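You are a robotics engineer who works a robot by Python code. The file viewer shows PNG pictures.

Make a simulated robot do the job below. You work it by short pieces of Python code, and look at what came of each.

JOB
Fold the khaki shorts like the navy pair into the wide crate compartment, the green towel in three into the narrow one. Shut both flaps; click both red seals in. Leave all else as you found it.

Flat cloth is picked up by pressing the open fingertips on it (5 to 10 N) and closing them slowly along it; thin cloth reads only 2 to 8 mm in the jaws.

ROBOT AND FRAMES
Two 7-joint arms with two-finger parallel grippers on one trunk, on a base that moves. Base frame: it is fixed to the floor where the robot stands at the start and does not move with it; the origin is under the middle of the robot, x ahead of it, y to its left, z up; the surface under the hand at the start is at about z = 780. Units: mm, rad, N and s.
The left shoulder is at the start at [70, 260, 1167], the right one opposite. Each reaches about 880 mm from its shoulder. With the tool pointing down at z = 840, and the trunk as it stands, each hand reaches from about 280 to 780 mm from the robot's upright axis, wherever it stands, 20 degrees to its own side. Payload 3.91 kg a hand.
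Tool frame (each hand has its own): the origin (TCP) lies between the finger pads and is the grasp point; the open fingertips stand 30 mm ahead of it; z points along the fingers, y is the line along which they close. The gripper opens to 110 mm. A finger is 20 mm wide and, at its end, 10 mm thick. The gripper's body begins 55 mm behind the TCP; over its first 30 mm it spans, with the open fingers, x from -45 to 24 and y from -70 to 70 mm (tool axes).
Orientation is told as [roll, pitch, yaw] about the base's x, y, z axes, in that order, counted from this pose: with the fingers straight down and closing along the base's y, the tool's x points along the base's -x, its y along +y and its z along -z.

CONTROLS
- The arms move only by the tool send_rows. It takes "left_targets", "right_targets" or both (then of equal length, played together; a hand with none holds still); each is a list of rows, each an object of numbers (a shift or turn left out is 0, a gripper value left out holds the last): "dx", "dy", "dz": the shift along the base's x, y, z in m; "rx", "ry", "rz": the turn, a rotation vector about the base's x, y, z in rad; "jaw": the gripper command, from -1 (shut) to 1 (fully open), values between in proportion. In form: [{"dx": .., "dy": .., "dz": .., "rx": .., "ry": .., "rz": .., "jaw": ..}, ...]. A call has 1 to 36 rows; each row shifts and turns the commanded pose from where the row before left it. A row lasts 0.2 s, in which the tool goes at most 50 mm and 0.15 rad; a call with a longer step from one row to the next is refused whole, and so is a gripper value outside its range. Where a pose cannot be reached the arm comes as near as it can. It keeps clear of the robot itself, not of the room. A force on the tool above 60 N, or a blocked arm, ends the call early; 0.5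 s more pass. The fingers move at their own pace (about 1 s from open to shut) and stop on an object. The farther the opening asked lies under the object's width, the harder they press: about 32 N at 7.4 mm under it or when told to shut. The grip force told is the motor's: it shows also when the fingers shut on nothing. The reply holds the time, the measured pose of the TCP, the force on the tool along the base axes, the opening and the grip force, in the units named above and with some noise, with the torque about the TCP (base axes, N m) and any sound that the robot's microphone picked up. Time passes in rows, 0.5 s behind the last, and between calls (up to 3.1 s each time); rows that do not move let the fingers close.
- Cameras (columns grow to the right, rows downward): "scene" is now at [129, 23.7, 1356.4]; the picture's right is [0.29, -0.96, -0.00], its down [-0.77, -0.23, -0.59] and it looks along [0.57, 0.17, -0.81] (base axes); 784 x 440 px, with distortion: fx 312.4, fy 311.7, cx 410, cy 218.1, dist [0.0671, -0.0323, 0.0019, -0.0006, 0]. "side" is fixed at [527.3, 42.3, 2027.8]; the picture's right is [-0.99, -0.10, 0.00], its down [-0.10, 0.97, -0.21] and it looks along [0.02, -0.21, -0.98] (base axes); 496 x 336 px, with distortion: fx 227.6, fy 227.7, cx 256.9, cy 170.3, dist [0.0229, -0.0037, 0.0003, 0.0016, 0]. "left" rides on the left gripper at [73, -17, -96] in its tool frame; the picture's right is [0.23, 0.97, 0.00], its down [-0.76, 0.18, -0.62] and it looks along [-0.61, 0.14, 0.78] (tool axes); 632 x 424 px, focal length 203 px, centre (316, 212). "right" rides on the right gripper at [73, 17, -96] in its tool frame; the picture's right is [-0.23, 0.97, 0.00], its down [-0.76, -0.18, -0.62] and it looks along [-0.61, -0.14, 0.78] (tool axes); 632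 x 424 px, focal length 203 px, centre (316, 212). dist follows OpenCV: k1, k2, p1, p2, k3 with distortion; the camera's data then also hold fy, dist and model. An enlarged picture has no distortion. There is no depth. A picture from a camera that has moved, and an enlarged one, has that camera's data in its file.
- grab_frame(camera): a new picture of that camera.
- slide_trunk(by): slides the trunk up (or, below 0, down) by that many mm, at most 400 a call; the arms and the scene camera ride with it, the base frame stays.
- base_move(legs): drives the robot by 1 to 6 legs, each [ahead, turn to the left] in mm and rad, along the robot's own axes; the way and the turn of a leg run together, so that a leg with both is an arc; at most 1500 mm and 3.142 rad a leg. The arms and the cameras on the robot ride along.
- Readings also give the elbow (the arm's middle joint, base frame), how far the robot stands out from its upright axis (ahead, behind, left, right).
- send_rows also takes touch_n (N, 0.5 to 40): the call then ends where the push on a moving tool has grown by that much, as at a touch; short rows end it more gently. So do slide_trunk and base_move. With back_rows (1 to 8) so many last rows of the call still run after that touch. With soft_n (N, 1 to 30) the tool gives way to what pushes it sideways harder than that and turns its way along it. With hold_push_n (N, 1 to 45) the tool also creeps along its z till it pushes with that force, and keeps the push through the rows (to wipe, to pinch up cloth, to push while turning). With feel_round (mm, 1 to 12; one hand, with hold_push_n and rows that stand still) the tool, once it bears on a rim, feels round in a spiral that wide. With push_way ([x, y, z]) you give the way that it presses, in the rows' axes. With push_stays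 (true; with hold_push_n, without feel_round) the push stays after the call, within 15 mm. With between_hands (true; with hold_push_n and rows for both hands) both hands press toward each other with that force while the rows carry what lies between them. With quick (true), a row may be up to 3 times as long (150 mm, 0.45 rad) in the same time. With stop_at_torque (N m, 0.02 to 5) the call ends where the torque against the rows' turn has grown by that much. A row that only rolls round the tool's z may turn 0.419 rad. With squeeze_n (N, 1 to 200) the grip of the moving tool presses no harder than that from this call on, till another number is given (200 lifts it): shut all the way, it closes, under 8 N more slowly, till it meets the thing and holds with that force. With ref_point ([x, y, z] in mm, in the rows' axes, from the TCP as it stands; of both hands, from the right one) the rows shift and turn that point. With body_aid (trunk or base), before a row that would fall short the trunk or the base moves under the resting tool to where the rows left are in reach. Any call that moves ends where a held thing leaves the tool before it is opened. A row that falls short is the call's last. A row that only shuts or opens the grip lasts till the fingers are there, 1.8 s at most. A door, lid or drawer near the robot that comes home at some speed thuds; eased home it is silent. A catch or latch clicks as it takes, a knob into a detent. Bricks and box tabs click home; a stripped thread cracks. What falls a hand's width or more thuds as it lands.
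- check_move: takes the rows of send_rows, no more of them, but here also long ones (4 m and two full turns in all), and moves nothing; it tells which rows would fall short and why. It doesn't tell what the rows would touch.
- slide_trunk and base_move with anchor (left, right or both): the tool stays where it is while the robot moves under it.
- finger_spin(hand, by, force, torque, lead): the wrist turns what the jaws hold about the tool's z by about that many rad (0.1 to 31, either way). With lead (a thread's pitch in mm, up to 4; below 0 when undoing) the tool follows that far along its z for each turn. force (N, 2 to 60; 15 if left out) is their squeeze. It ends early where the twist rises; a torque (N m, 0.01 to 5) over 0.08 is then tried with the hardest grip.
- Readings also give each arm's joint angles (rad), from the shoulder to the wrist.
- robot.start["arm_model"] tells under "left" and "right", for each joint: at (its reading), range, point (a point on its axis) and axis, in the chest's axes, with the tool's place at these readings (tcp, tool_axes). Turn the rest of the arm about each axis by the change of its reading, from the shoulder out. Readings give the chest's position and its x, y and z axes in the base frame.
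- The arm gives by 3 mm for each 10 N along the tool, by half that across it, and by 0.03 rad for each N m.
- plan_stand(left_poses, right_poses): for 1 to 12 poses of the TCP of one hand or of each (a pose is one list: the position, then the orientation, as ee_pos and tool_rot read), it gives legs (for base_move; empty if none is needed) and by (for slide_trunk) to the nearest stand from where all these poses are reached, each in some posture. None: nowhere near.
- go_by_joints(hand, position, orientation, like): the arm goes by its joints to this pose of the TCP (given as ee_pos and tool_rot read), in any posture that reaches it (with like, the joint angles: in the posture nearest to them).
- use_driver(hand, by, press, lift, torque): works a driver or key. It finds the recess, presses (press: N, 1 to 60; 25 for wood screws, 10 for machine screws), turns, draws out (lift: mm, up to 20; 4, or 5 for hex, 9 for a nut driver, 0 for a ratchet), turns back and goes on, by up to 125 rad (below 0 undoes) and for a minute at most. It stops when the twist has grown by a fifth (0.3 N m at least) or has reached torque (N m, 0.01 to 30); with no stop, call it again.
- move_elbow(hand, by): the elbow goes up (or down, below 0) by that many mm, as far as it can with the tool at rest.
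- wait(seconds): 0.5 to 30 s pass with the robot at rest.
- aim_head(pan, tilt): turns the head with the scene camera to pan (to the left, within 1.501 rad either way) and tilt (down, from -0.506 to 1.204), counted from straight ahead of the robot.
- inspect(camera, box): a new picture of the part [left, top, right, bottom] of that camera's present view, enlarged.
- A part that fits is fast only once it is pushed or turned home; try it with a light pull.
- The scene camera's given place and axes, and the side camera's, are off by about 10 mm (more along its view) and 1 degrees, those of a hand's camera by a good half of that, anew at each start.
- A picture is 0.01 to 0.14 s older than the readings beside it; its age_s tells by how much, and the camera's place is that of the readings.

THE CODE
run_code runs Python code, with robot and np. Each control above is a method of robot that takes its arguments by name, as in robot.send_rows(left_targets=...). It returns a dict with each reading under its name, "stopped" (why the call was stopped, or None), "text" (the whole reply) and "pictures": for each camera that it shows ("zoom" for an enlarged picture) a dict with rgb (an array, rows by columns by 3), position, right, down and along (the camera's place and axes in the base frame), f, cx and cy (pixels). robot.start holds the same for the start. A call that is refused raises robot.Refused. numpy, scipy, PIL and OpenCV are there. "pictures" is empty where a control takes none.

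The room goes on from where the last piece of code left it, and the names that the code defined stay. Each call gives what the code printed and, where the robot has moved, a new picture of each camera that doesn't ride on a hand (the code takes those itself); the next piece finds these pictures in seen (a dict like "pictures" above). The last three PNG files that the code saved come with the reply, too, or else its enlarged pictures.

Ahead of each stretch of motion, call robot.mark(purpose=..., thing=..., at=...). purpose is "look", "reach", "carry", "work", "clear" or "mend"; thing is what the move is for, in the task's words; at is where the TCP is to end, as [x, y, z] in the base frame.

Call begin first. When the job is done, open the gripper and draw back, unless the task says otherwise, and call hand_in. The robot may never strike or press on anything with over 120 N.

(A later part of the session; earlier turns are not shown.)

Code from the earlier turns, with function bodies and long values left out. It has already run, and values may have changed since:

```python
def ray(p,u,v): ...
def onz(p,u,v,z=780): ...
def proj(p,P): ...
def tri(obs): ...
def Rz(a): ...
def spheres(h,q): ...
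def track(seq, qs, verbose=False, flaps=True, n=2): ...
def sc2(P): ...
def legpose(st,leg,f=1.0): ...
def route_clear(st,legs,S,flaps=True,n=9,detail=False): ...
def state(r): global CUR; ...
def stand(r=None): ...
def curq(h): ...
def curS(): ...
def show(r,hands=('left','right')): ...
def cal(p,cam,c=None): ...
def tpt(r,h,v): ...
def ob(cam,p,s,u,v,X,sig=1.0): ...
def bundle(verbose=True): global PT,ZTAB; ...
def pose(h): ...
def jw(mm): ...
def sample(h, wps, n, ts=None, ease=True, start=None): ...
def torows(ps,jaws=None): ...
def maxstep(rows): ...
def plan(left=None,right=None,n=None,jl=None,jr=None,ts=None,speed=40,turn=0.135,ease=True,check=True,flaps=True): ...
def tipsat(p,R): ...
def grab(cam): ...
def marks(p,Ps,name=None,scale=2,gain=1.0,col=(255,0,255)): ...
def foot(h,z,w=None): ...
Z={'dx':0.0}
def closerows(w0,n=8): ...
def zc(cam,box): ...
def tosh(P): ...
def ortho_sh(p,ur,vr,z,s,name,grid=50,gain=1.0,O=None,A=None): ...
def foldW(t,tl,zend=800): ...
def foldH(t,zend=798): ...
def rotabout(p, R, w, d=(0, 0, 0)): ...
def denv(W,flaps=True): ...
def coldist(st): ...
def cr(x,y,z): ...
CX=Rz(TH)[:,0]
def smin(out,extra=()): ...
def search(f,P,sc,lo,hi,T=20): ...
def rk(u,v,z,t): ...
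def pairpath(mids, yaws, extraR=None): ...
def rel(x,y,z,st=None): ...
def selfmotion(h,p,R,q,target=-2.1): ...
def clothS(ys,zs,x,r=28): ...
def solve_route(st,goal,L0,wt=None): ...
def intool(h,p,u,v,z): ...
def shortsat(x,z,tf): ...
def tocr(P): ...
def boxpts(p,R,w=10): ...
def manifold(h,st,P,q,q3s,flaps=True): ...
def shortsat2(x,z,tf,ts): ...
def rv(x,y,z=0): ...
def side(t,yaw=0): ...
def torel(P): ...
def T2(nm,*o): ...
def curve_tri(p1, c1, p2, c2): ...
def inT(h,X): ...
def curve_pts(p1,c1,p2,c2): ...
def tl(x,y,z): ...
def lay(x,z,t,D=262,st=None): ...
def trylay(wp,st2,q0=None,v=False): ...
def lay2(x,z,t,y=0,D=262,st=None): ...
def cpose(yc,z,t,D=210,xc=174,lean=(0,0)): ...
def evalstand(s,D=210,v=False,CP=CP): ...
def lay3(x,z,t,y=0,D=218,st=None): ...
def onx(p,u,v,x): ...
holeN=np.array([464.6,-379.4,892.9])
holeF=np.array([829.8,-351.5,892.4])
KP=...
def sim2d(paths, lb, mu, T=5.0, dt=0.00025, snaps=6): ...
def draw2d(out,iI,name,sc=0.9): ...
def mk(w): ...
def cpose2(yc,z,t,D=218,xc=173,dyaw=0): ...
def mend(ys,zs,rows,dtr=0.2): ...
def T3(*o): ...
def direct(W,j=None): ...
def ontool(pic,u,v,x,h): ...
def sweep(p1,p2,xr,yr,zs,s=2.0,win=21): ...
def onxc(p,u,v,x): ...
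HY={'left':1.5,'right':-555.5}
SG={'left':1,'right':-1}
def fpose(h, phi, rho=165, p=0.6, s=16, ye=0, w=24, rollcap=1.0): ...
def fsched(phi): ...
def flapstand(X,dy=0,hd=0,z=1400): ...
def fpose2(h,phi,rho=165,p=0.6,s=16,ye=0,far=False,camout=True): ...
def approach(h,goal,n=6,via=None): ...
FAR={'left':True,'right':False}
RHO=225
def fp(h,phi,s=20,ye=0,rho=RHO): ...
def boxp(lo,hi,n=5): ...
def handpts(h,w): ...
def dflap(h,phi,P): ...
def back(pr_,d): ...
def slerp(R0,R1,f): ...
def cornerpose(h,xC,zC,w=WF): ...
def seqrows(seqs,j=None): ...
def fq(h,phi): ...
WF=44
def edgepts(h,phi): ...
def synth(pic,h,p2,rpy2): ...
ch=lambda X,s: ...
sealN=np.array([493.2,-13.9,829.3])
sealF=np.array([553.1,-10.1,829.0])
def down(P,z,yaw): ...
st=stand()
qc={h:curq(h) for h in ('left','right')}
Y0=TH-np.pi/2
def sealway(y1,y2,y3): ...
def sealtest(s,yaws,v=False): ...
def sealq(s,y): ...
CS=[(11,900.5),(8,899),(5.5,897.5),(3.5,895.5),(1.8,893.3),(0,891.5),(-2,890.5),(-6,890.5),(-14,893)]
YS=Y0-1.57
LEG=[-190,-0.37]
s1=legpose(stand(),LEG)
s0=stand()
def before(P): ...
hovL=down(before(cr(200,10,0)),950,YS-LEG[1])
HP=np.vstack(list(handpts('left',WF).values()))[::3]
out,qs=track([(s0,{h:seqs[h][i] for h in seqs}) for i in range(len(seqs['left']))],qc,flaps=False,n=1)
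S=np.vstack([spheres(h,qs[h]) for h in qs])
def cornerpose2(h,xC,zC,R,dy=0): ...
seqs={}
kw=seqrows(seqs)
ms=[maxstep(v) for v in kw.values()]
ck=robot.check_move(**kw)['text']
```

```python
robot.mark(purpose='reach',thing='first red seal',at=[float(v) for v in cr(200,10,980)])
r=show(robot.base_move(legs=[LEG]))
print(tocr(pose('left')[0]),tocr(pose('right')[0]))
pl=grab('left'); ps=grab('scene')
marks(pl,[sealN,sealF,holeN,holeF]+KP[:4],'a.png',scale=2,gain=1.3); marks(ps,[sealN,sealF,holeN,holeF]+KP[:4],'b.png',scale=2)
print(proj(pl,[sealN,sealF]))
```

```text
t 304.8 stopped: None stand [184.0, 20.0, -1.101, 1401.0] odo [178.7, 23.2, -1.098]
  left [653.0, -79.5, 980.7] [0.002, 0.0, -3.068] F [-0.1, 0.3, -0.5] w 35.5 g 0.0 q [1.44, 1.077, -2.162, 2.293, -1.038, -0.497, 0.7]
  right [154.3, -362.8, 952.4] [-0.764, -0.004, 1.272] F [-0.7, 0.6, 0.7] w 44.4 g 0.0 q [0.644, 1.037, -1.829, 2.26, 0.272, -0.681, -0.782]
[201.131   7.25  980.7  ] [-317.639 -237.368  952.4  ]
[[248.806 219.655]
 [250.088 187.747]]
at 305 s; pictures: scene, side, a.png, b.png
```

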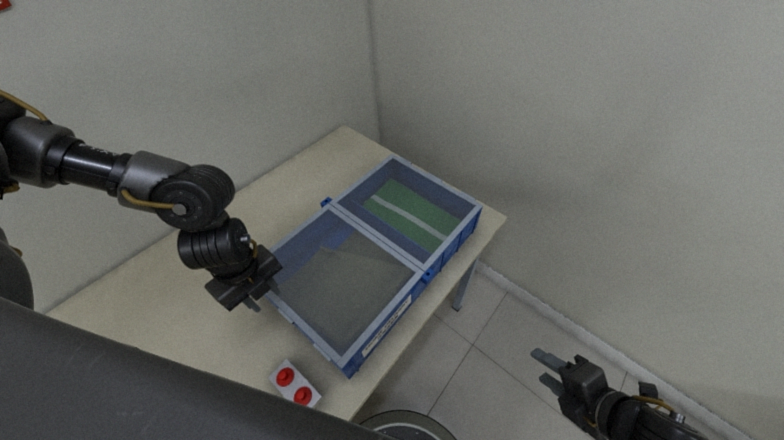

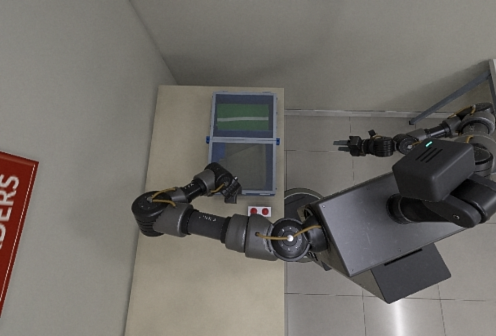

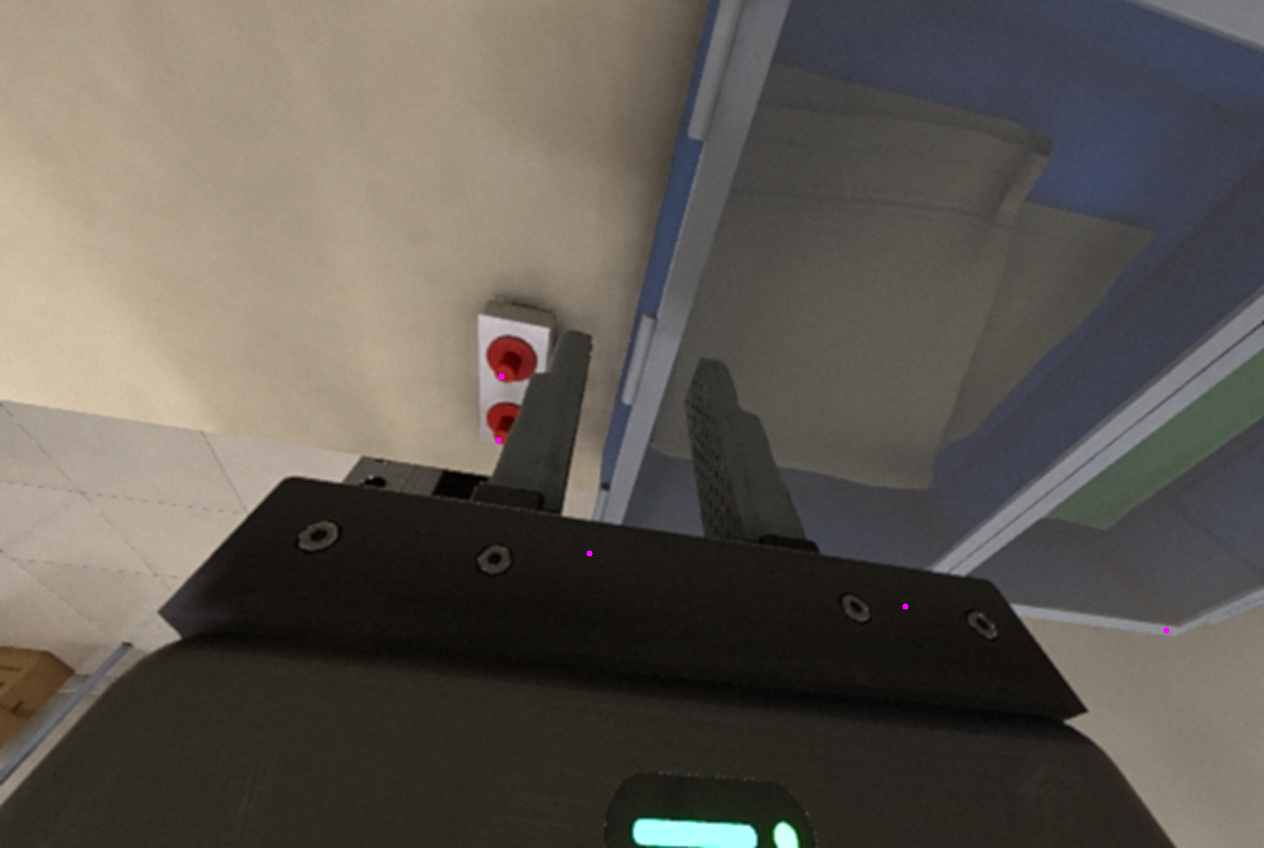

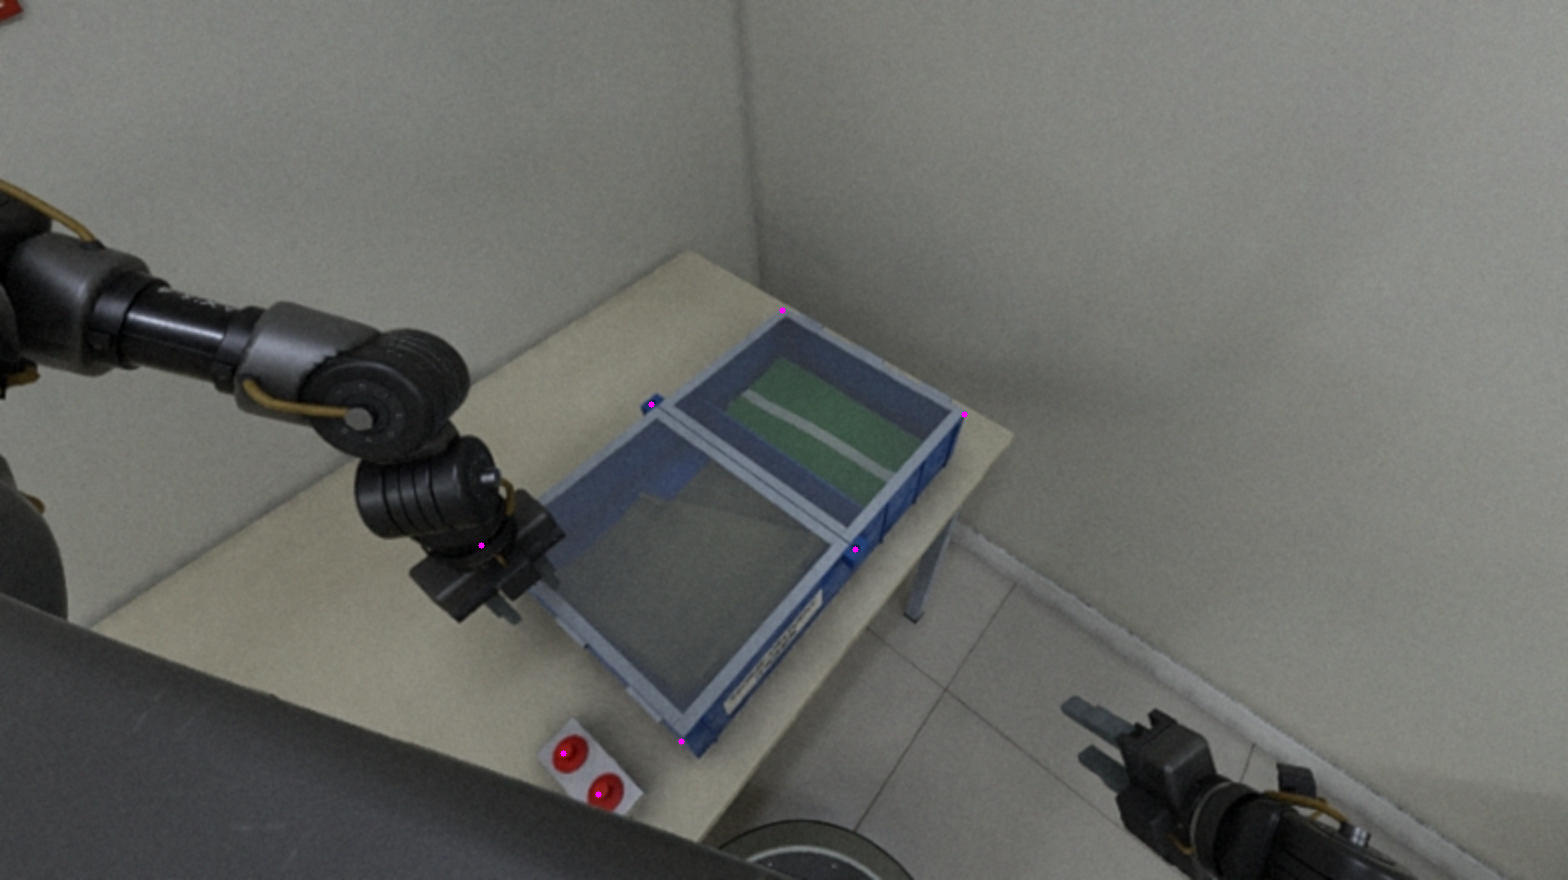

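```python
zA=zc('left',[215,140,305,230]); zS=zc('scene',[255,350,335,415]); 
marks(zA,[sealN,sealF],'a.png',scale=1.5,gain=1.2); marks(zS,[sealN,sealF],'b.png',scale=1.3)
est=sealF+np.array([0,-3,0])
hov=down(est,862,YS)
kw=plan(left=[down(cr(150,60,0),918,YS),hov],ts=[.5,1],speed=24,flaps=False)
robot.mark(purpose='reach',thing='first red seal',at=[float(v) for v in hov[0]])
r=show(robot.send_rows(**kw),('left',))
zB=zc('left',[240,90,400,250]); marks(zB,[sealN,sealF],'c.png',scale=2,gain=1.2);
```

```text
rows 8 step [23.71, 0.0]  | left err0 jm0.13 self119 crate 52 pair 408
  check: every row is in reach
t 306.9 stopped: None stand [182.9, 20.8, -1.101, 1401.4] odo [178.7, 23.1, -1.098]
  left [552.4, -12.4, 891.8] [0.002, 0.002, -3.068] F [-0.2, 0.7, -0.2] w 35.5 g 0.1 q [0.972, 0.913, -2.142, 2.283, -0.852, -0.927, 0.723]
   left joints allow a turn about the tool's z of : [3.665, -2.269]
at 307 s; pictures: scene, side, a.png, b.png, c.png
```

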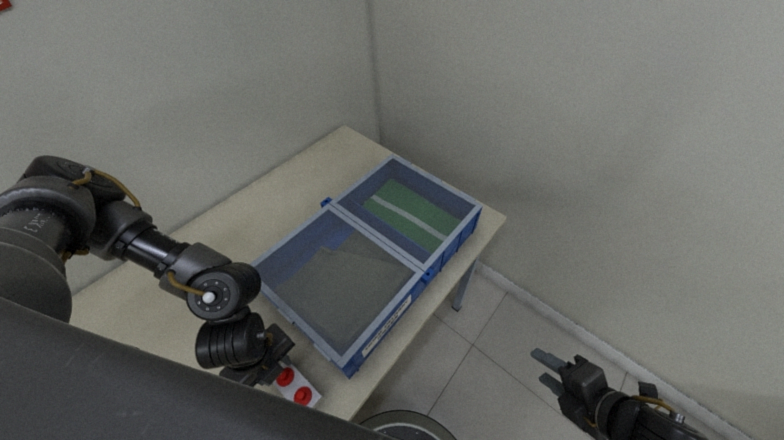

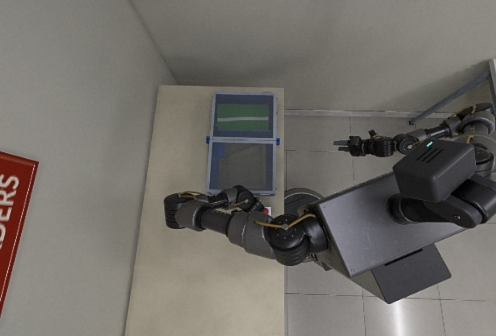

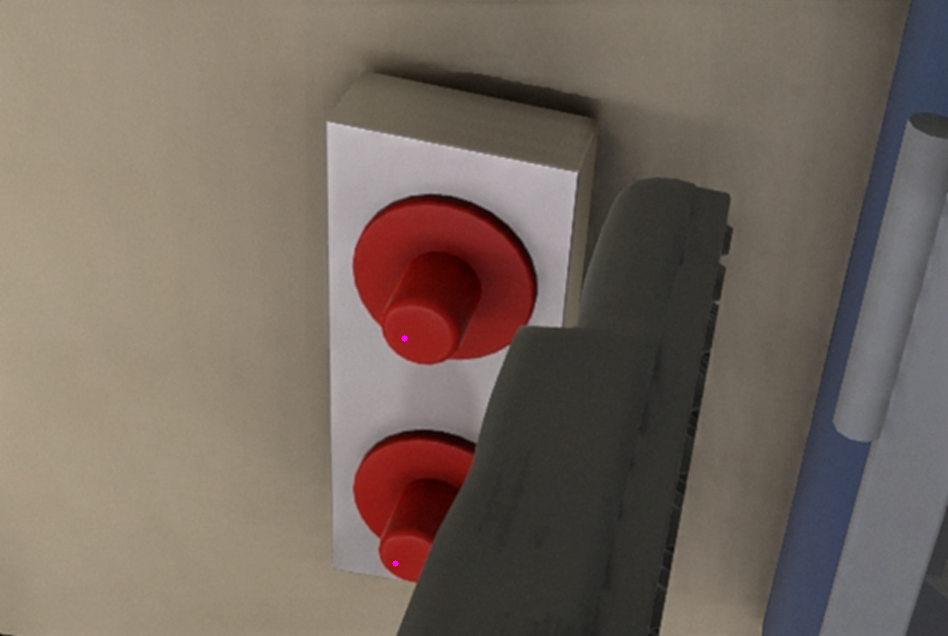

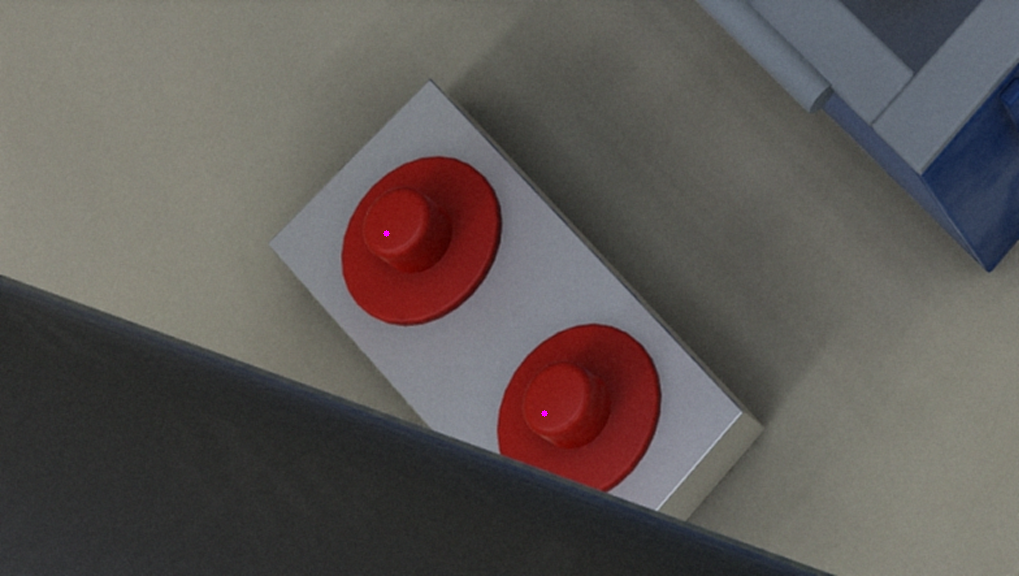

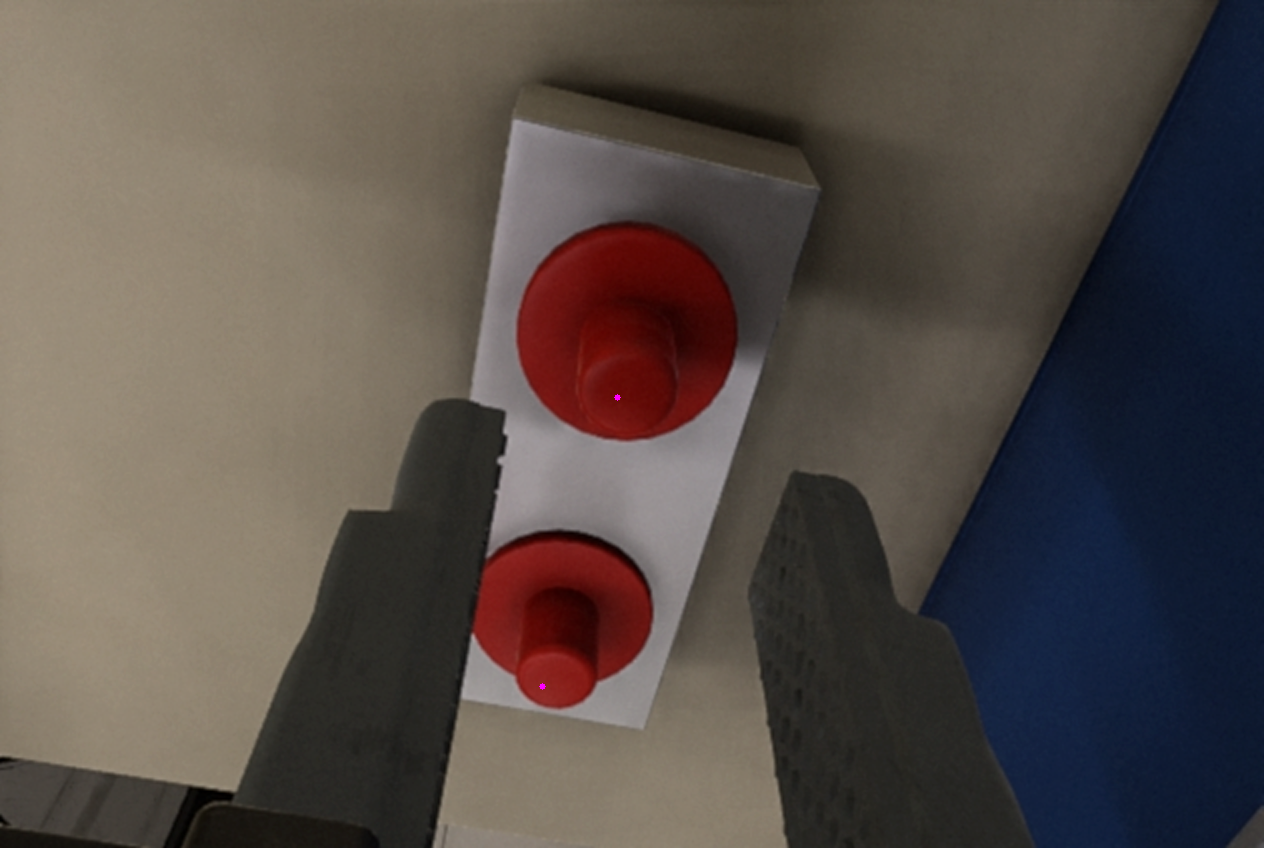

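```python
def T(*o):
    X,res=tri(list(o)); return X,np.round(res,1)
A_=lambda u,v:(zA,u/1.5-.17,v/1.5-.17); S_=lambda u,v:(zS,u/1.3-.1,v/1.3-.1); B_=lambda u,v:(zB,u/2-.25,v/2-.25)
for nm,o in dict(kF=(A_(421,334),S_(395,220),B_(629,393)),kN=(A_(412,556),S_(556,398),B_(556,678)),fF=(A_(443,276),S_(421,240),B_(627,331)),cFL=(A_(327,121),S_(270,244),B_(513,119)),cFR=(A_(577,171),S_(431,80),B_(819,189)),bFL=(A_(372,72),B_(529,83))).items():
    print(nm,T(*o),'hand only',T(o[0],o[-1]))
def ring(pic,sc,pts,z):
    P=np.array([onz(pic,u/sc-(.5-.5/sc),v/sc-(.5-.5/sc),z)[:2] for u,v in pts]); A=np.c_[2*P,np.ones(len(P))]; s=np.linalg.lstsq(A,(P**2).sum(1),rcond=None)[0]
    return s[:2],2*np.sqrt(s[2]+s[0]**2+s[1]**2)
print(ring(zB,2,[(517,330),(627,225),(737,330),(627,439),(548,255),(706,408)],807.5))
print(ring(zB,2,[(583,393),(629,354),(676,393),(629,433)],829))
print(ring(zB,2,[(520,678),(556,650),(595,678),(556,707)],829))
```

```text
kF (array([554.17 , -12.682, 828.053]), array([0.4, 0.5, 0.9])) hand only (array([552.348, -12.432, 825.042]), array([0.2, 0.2]))
kN (array([494.399, -16.849, 827.177]), array([0.1, 0.6, 0.7])) hand only (array([492.23 , -16.589, 824.808]), array([0., 0.]))
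fF (array([554.523, -12.079, 805.479]), array([0.2, 0.7, 0.6])) hand only (array([554.02 , -11.742, 804.625]), array([0.2, 0.2]))
cFL (array([581.334,  14.226, 804.041]), array([0.3, 0.6, 0.9])) hand only (array([580.038,  14.924, 800.903]), array([0.2, 0.2]))
cFR (array([585.257, -34.786, 803.487]), array([0.1, 0.9, 0.9])) hand only (array([584.456, -34.536, 801.754]), array([0.2, 0.2]))
bFL (array([579.822,  13.911, 773.35 ]), array([0.6, 0.6])) hand only (array([579.822,  13.911, 773.35 ]), array([0.6, 0.6]))
(array([554.01 , -11.601]), np.float64(37.6015862544121))
(array([554.059, -11.889]), np.float64(13.702169847790083))
(array([495.499, -16.209]), np.float64(13.978534004280679))
at 307 s; pictures: none, as the robot has not moved
```

```python
kF=np.array([554.1,-12.0,827.5]); kN=np.array([494.8,-16.5,827.5])
g=down(kF,808.5,YS)
kw=plan(left=[g],n=6,jl=[jw(34),jw(32),jw(28),jw(28),jw(28),jw(28)],check=False)
kw['left_targets']+=[dict(Z),{'jaw':-1.0}]
robot.mark(purpose='reach',thing='first red seal',at=[float(v) for v in g[0]])
r=show(robot.send_rows(**kw),('left',))
zG=zc('left',[260,130,400,260]); marks(zG,[],'a.png',scale=2,gain=1.5)
if 9<r['left_gripper_width']<17:
    p,R=pose('left'); robot.mark(purpose='carry',thing='first red seal',at=[float(v) for v in down(holeF,935,YS)[0]])
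    r=show(robot.send_rows(**plan(left=[(p+np.array([0,0,42.]),R)],n=5,check=False)),('left',))
    zH=zc('left',[260,110,400,240]); marks(zH,[],'b.png',scale=2,gain=1.5)
    zT=zc('scene',[245,340,335,415]); marks(zT,[],'c.png',scale=1.5,gain=1.3)
```

```text
t 309.0 stopped: None stand [182.7, 20.7, -1.101, 1401.5] odo [178.7, 23.1, -1.098]
  left [553.5, -12.1, 840.0] [0.0, 0.002, -3.06] F [0.5, 1.0, 4.3] w 14.4 g 31.5 q [0.855, 0.899, -2.124, 2.105, -0.63, -0.89, 0.487]
   left_mean force : [0.67, 0.54, 3.97]
   right_mean force : [-0.5, 0.66, 0.61]
   left joints allow a turn about the tool's z of : [3.491, -2.618]
t 310.5 stopped: None stand [182.9, 20.6, -1.101, 1401.5] odo [178.7, 23.1, -1.098]
  left [554.6, -12.0, 881.3] [0.002, 0.002, -3.058] F [-0.2, 0.4, -0.4] w 14.4 g 31.8 q [0.939, 0.923, -2.124, 2.244, -0.806, -0.918, 0.665]
   left joints allow a turn about the tool's z of : [3.665, -2.269]
at 310 s; pictures: scene, side, a.png, b.png, c.png
```

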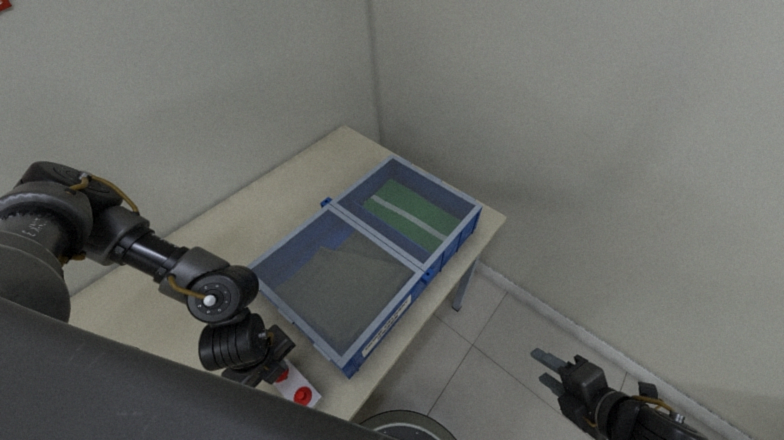

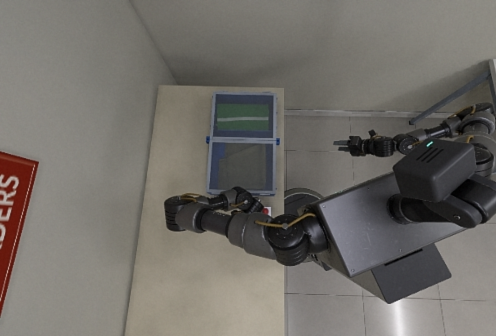

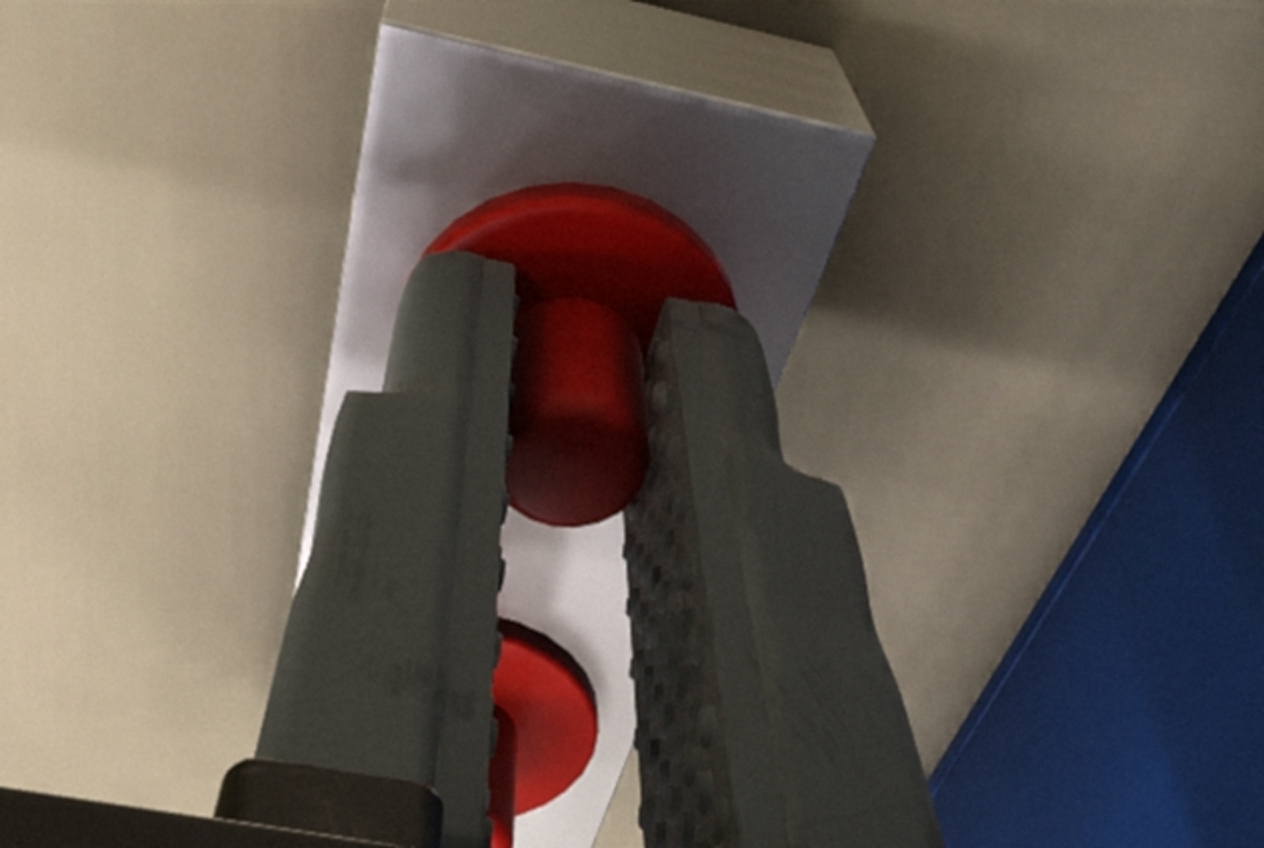

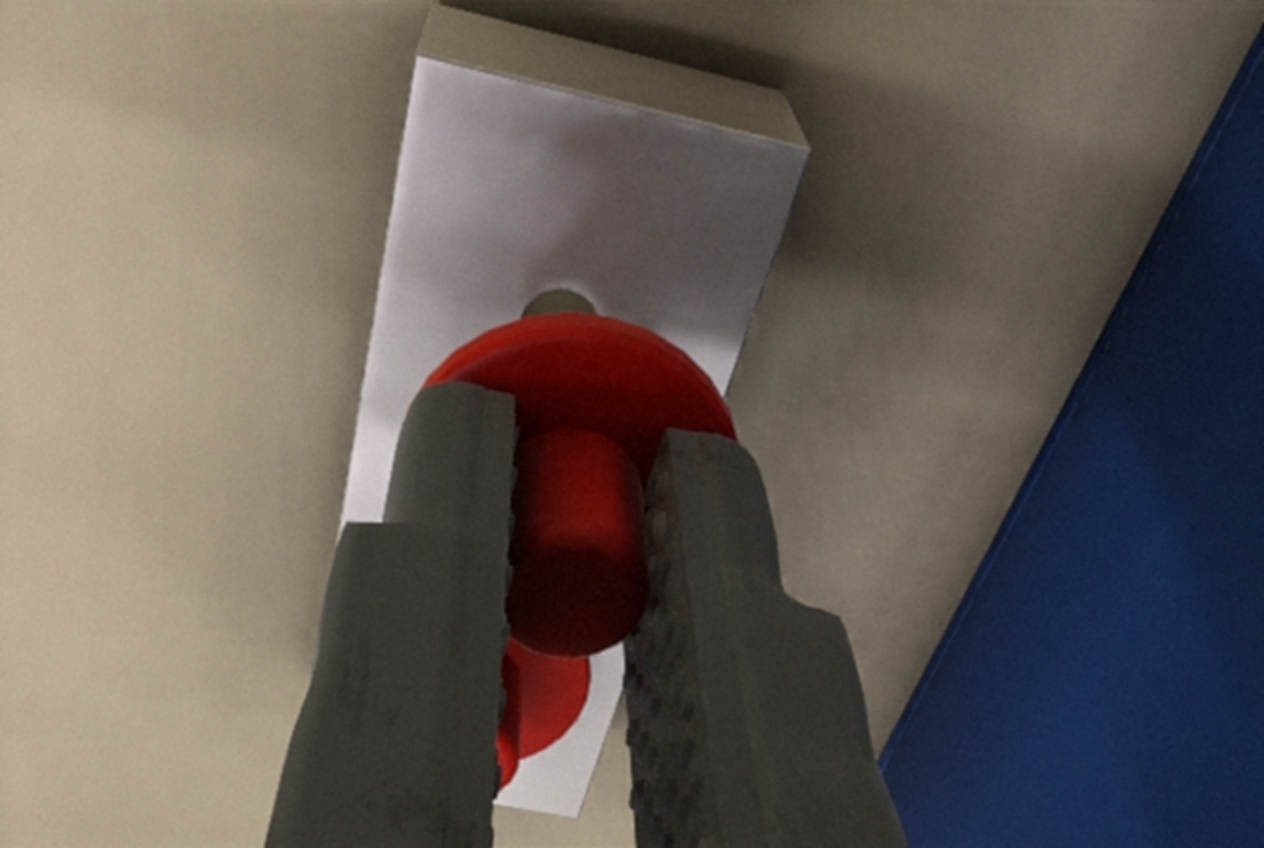

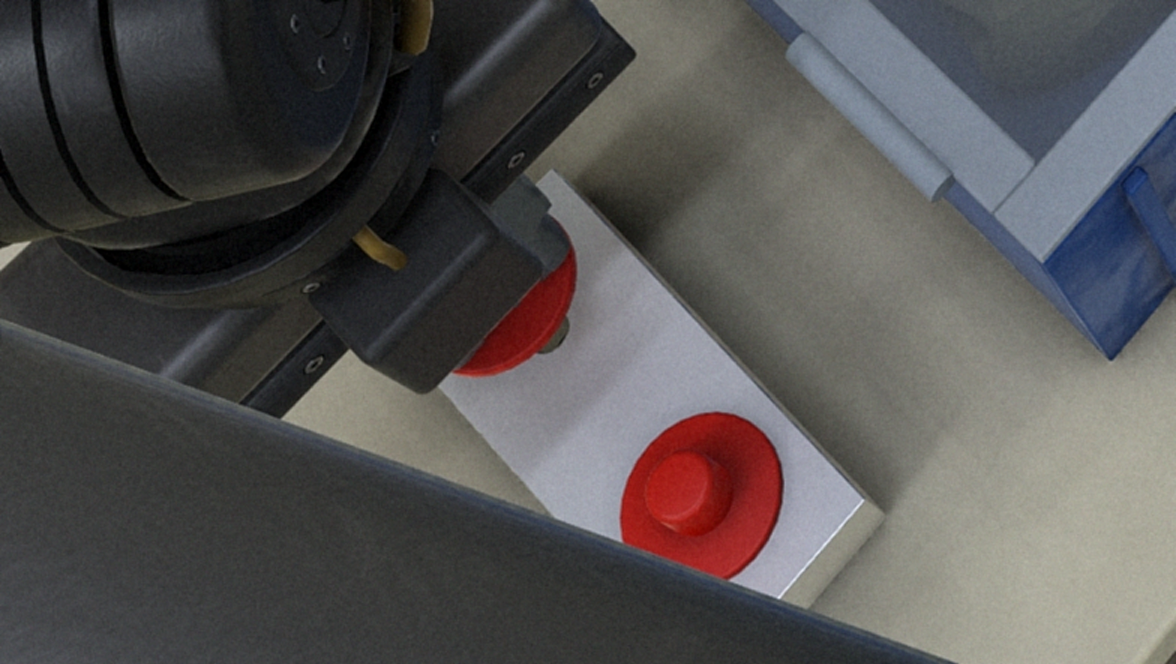

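```python
def ringT(pic,sc,pts,zt,pr_):
    p,R=pr_; o=R.T@(np.array(pic['position'])-p); P=[]
    for u,v in pts:
        w=R.T@ray(pic,u/sc-(.5-.5/sc),v/sc-(.5-.5/sc)); P.append((o+w*(zt-o[2])/w[2])[:2])
    P=np.array(P); A=np.c_[2*P,np.ones(len(P))]; s=np.linalg.lstsq(A,(P**2).sum(1),rcond=None)[0]
    return s[:2],2*np.sqrt(s[2]+s[0]**2+s[1]**2)
PH_=pose('left')
for zt in (31,33,35): print('flange',zt,ringT(zH,2,[(423,385),(480,333),(573,312),(665,341),(735,428)],zt,PH_))
for zt in (9,11,13): print('knob',zt,ringT(zH,2,[(510,615),(540,648),(578,657),(620,640),(646,590)],zt,PH_))
for z in (804,806): print('holder hole',z,ring(zH,2,[(523,314),(535,297),(558,289),(583,297),(597,314)],z))
print(PH_[0])
off=np.array([1.0,-2.2,0]); hF=holeF+off
hv=down(hF-CX*28,948,YS)
kw=plan(left=[down(cr(140,62,0),912,YS),down(cr(200,-20,0),950,YS),hv],ts=[.25,.5,1],speed=36,flaps=False)
```

```text
flange 31 (array([ 2.95 , -0.702]), np.float64(35.97890942109969))
flange 33 (array([ 1.822, -0.422]), np.float64(36.56703116189133))
flange 35 (array([ 0.694, -0.141]), np.float64(37.15515290268298))
knob 9 (array([2.466, 0.115]), np.float64(12.90517546278621))
knob 11 (array([1.081, 0.473]), np.float64(13.162373862774306))
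knob 13 (array([-0.304,  0.832]), np.float64(13.419572262762406))
holder hole 804 (array([553.545, -11.776]), np.float64(10.538641088526107))
holder hole 806 (array([554.387, -11.495]), np.float64(10.413745858636046))
[554.6 -12.  881.3]
rows 19 step [35.45, 0.0]  | left err0 jm0.13 self91 crate 50 pair 408
  check: every row is in reach
at 310 s; pictures: scene, side
```

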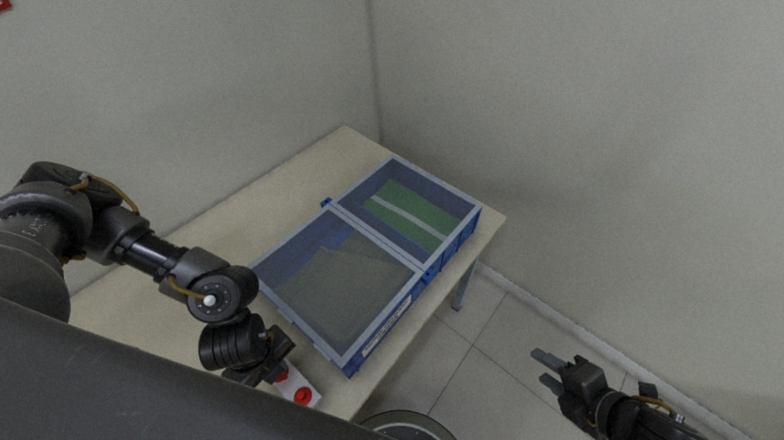

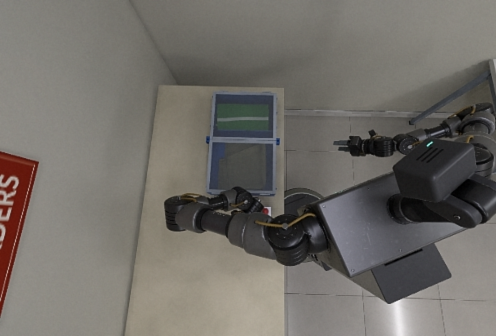

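```python
robot.mark(purpose='carry',thing='first red seal to the far tab',at=[float(v) for v in hv[0]])
r=show(robot.send_rows(**kw),('left',))
pl=grab('left'); uv=proj(pl,[hF])[0]; print(uv)
zC=zc('left',[int(uv[0]-55),int(uv[1]-45),int(uv[0]+55),int(uv[1]+65)]); marks(zC,[hF],'a.png',scale=2,gain=1.6)
ps=grab('scene'); uv=proj(ps,[hF])[0]
zD=zc('scene',[int(uv[0]-50),int(uv[1]-50),int(uv[0]+50),int(uv[1]+25)]); marks(zD,[hF],'b.png',scale=1.5,gain=1.5)
pd=grab('side'); uv=proj(pd,[hF])[0]
zE=zc('side',[int(uv[0]-25),int(uv[1]-25),int(uv[0]+25),int(uv[1]+25)]); marks(zE,[hF],'c.png',scale=2,gain=1.5);
```

```text
t 314.8 stopped: None stand [182.9, 20.6, -1.101, 1401.7] odo [178.7, 23.1, -1.098]
  left [802.8, -355.9, 977.9] [0.0, 0.0, -3.068] F [0.0, 0.1, -0.5] w 14.4 g 32.7 q [1.445, 0.529, -2.016, 0.972, -1.084, 0.185, 0.117]
   left joints allow a turn about the tool's z of : [3.316, -3.142]
[327.447 123.263]
at 315 s; pictures: scene, side, a.png, b.png, c.png
```

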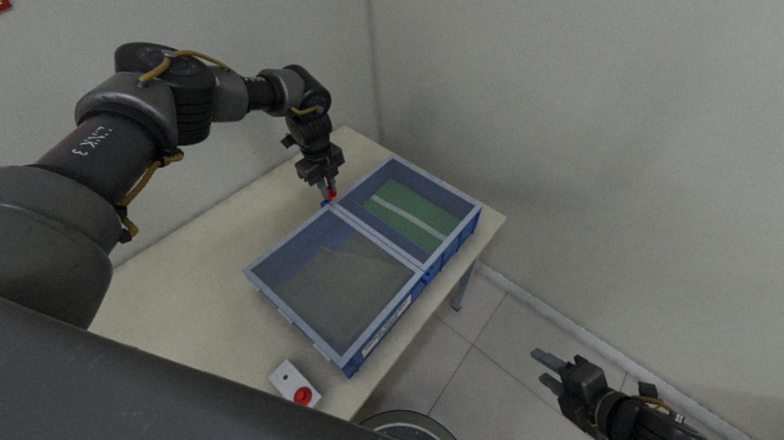

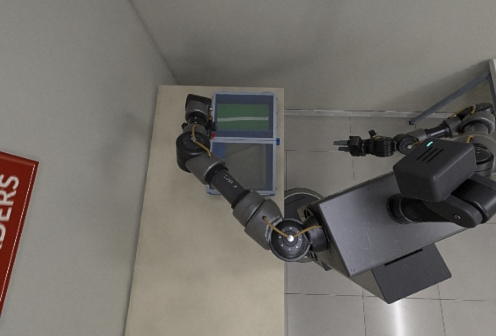

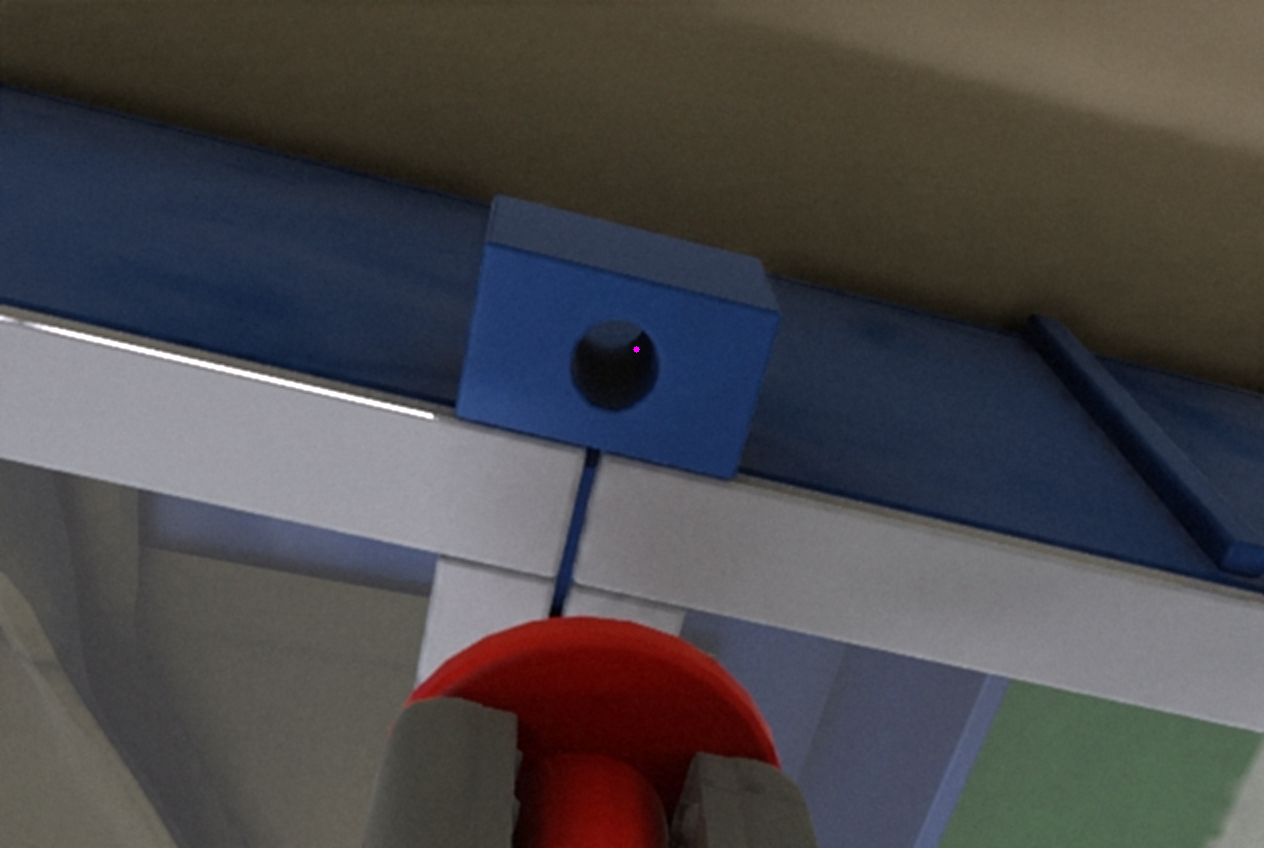

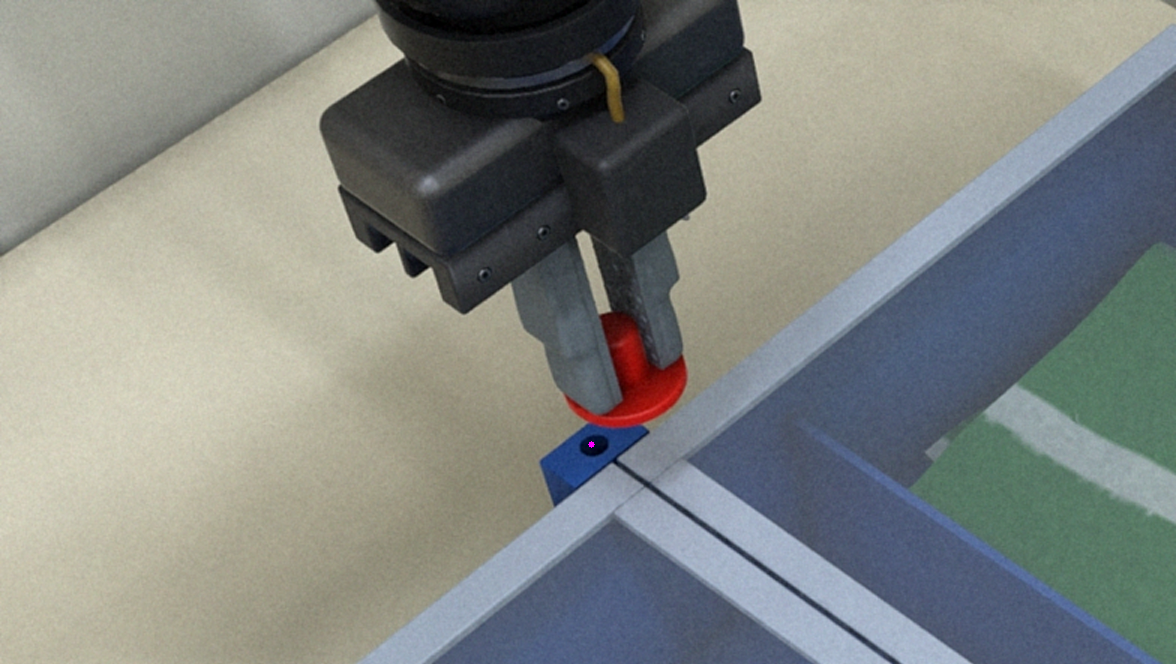

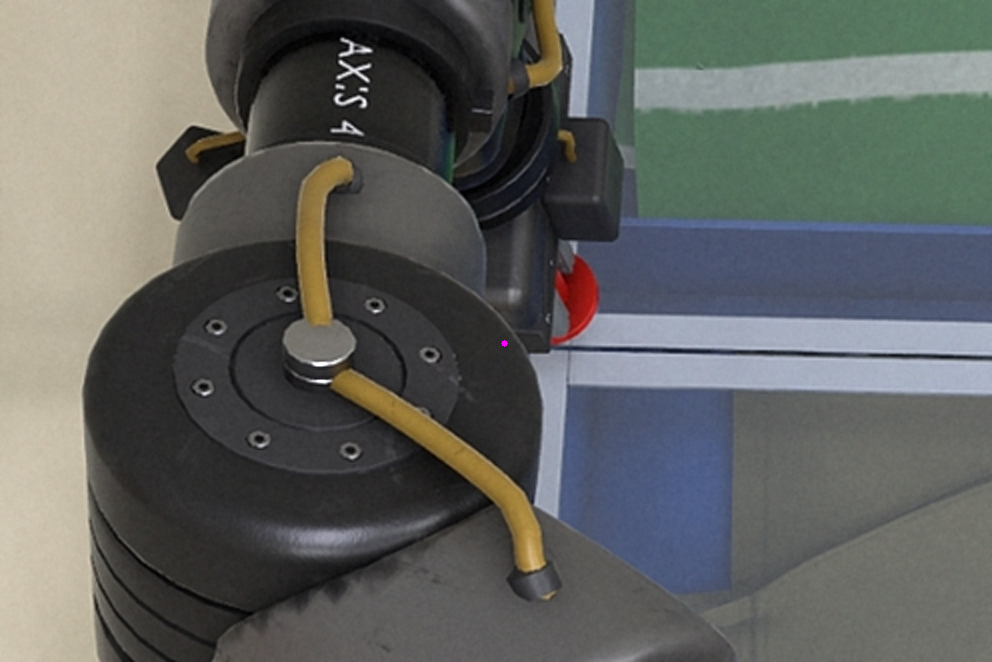

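```python
for z in (891,892.5,894): print(z,ring(zC,2,[(571,365),(616,321),(660,365),(614,409)],z))
print(T((zC,615/2-.25,365/2-.25),(zD,594/1.5-.17,445/1.5-.17)))
p,R=pose('left')
print('flange in scene',T((zD,627/1.5,386/1.5),(zC,594/2,800/2))[0]-p)
pr=grab('right'); uv=proj(pr,[hF+np.array([0,0,25])])[0]; print(uv)
zR=zc('right',[int(uv[0]-30),int(uv[1]-25),int(uv[0]+30),int(uv[1]+25)]); marks(zR,[hF,p+30*R[:,2],p+55*R[:,2]],'a.png',scale=2,gain=1.4);
```

```text
891 (array([ 828.222, -352.289]), np.float64(9.378478961276809))
892.5 (array([ 828.603, -352.123]), np.float64(9.299520207457403))
894 (array([ 828.984, -351.957]), np.float64(9.220561453547255))
(array([ 828.8  , -352.679,  893.971]), array([0.8, 0.8]))
flange in scene [ -0.008  -1.67  -38.225]
[201.113 195.151]
at 315 s; pictures: a.png
```

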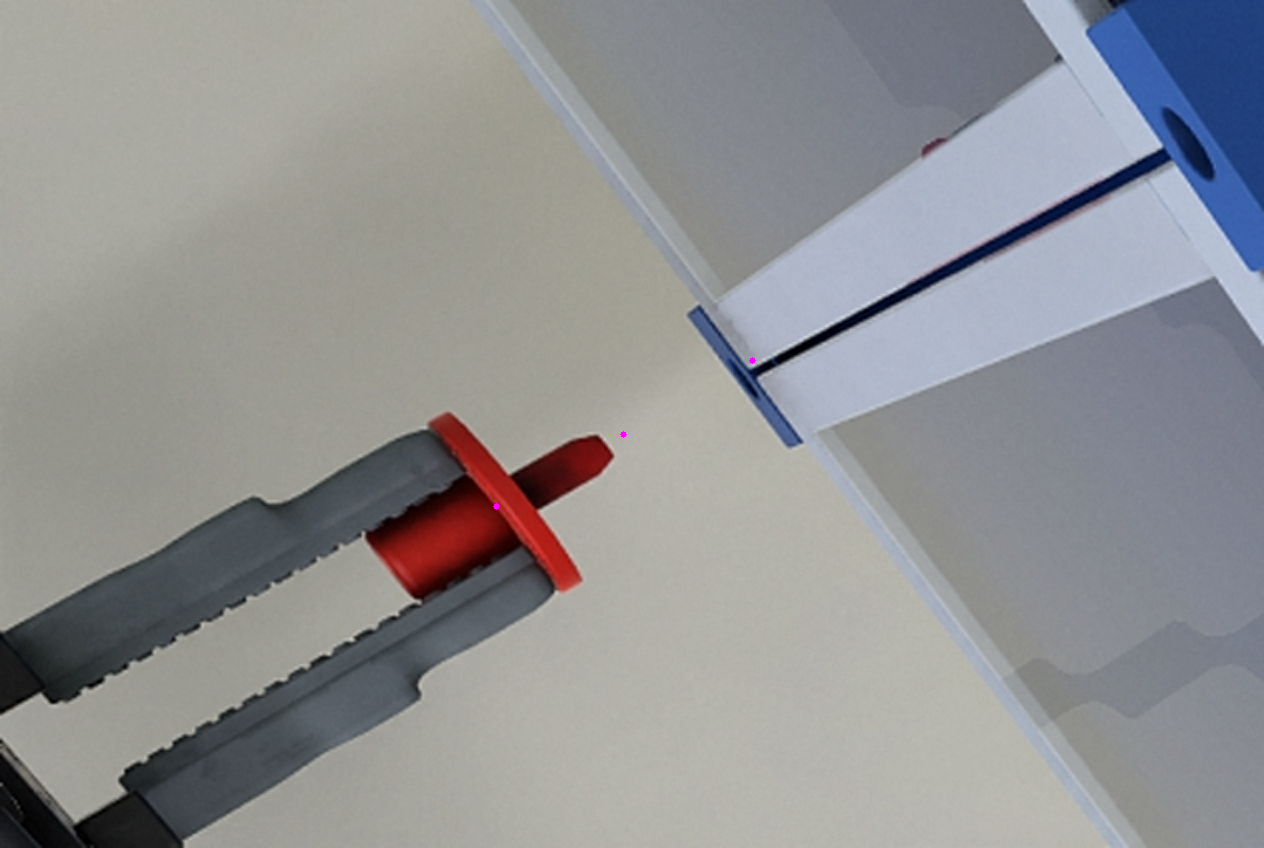

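```python
hF=np.array([828.7,-352.2,892.7]); tgt=hF-0.7*CX
robot.mark(purpose='carry',thing='first red seal into the far tab',at=[float(v) for v in down(tgt,897,YS)[0]])
kw=plan(left=[down(tgt-CX*5,936,YS),down(tgt,922,YS)],ts=[.55,1],n=6,check=False)
r=show(robot.send_rows(**kw),('left',))
zR=zc('right',[int(uv[0]-20),int(uv[1]-20),int(uv[0]+25),int(uv[1]+15)]); marks(zR,[],'a.png',scale=2,gain=1.4)
ps=grab('scene'); us=proj(ps,[hF])[0]
zD=zc('scene',[int(us[0]-35),int(us[1]-30),int(us[0]+35),int(us[1]+15)]); marks(zD,[],'b.png',scale=1.5,gain=1.5)
zC=zc('left',[265,120,385,230]); marks(zC,[hF],'c.png',scale=1.5,gain=1.6);
```

```text
t 316.4 stopped: None stand [183.0, 20.5, -1.101, 1401.7] odo [178.7, 23.1, -1.098]
  left [828.0, -352.6, 951.8] [-0.002, -0.002, -3.068] F [0.0, 0.3, -0.5] w 14.4 g 32.0 q [1.384, 0.48, -2.061, 0.778, -1.033, 0.272, 0.017]
   left joints allow a turn about the tool's z of : [3.316, -3.491]
at 316 s; pictures: scene, side, a.png, b.png, c.png
```

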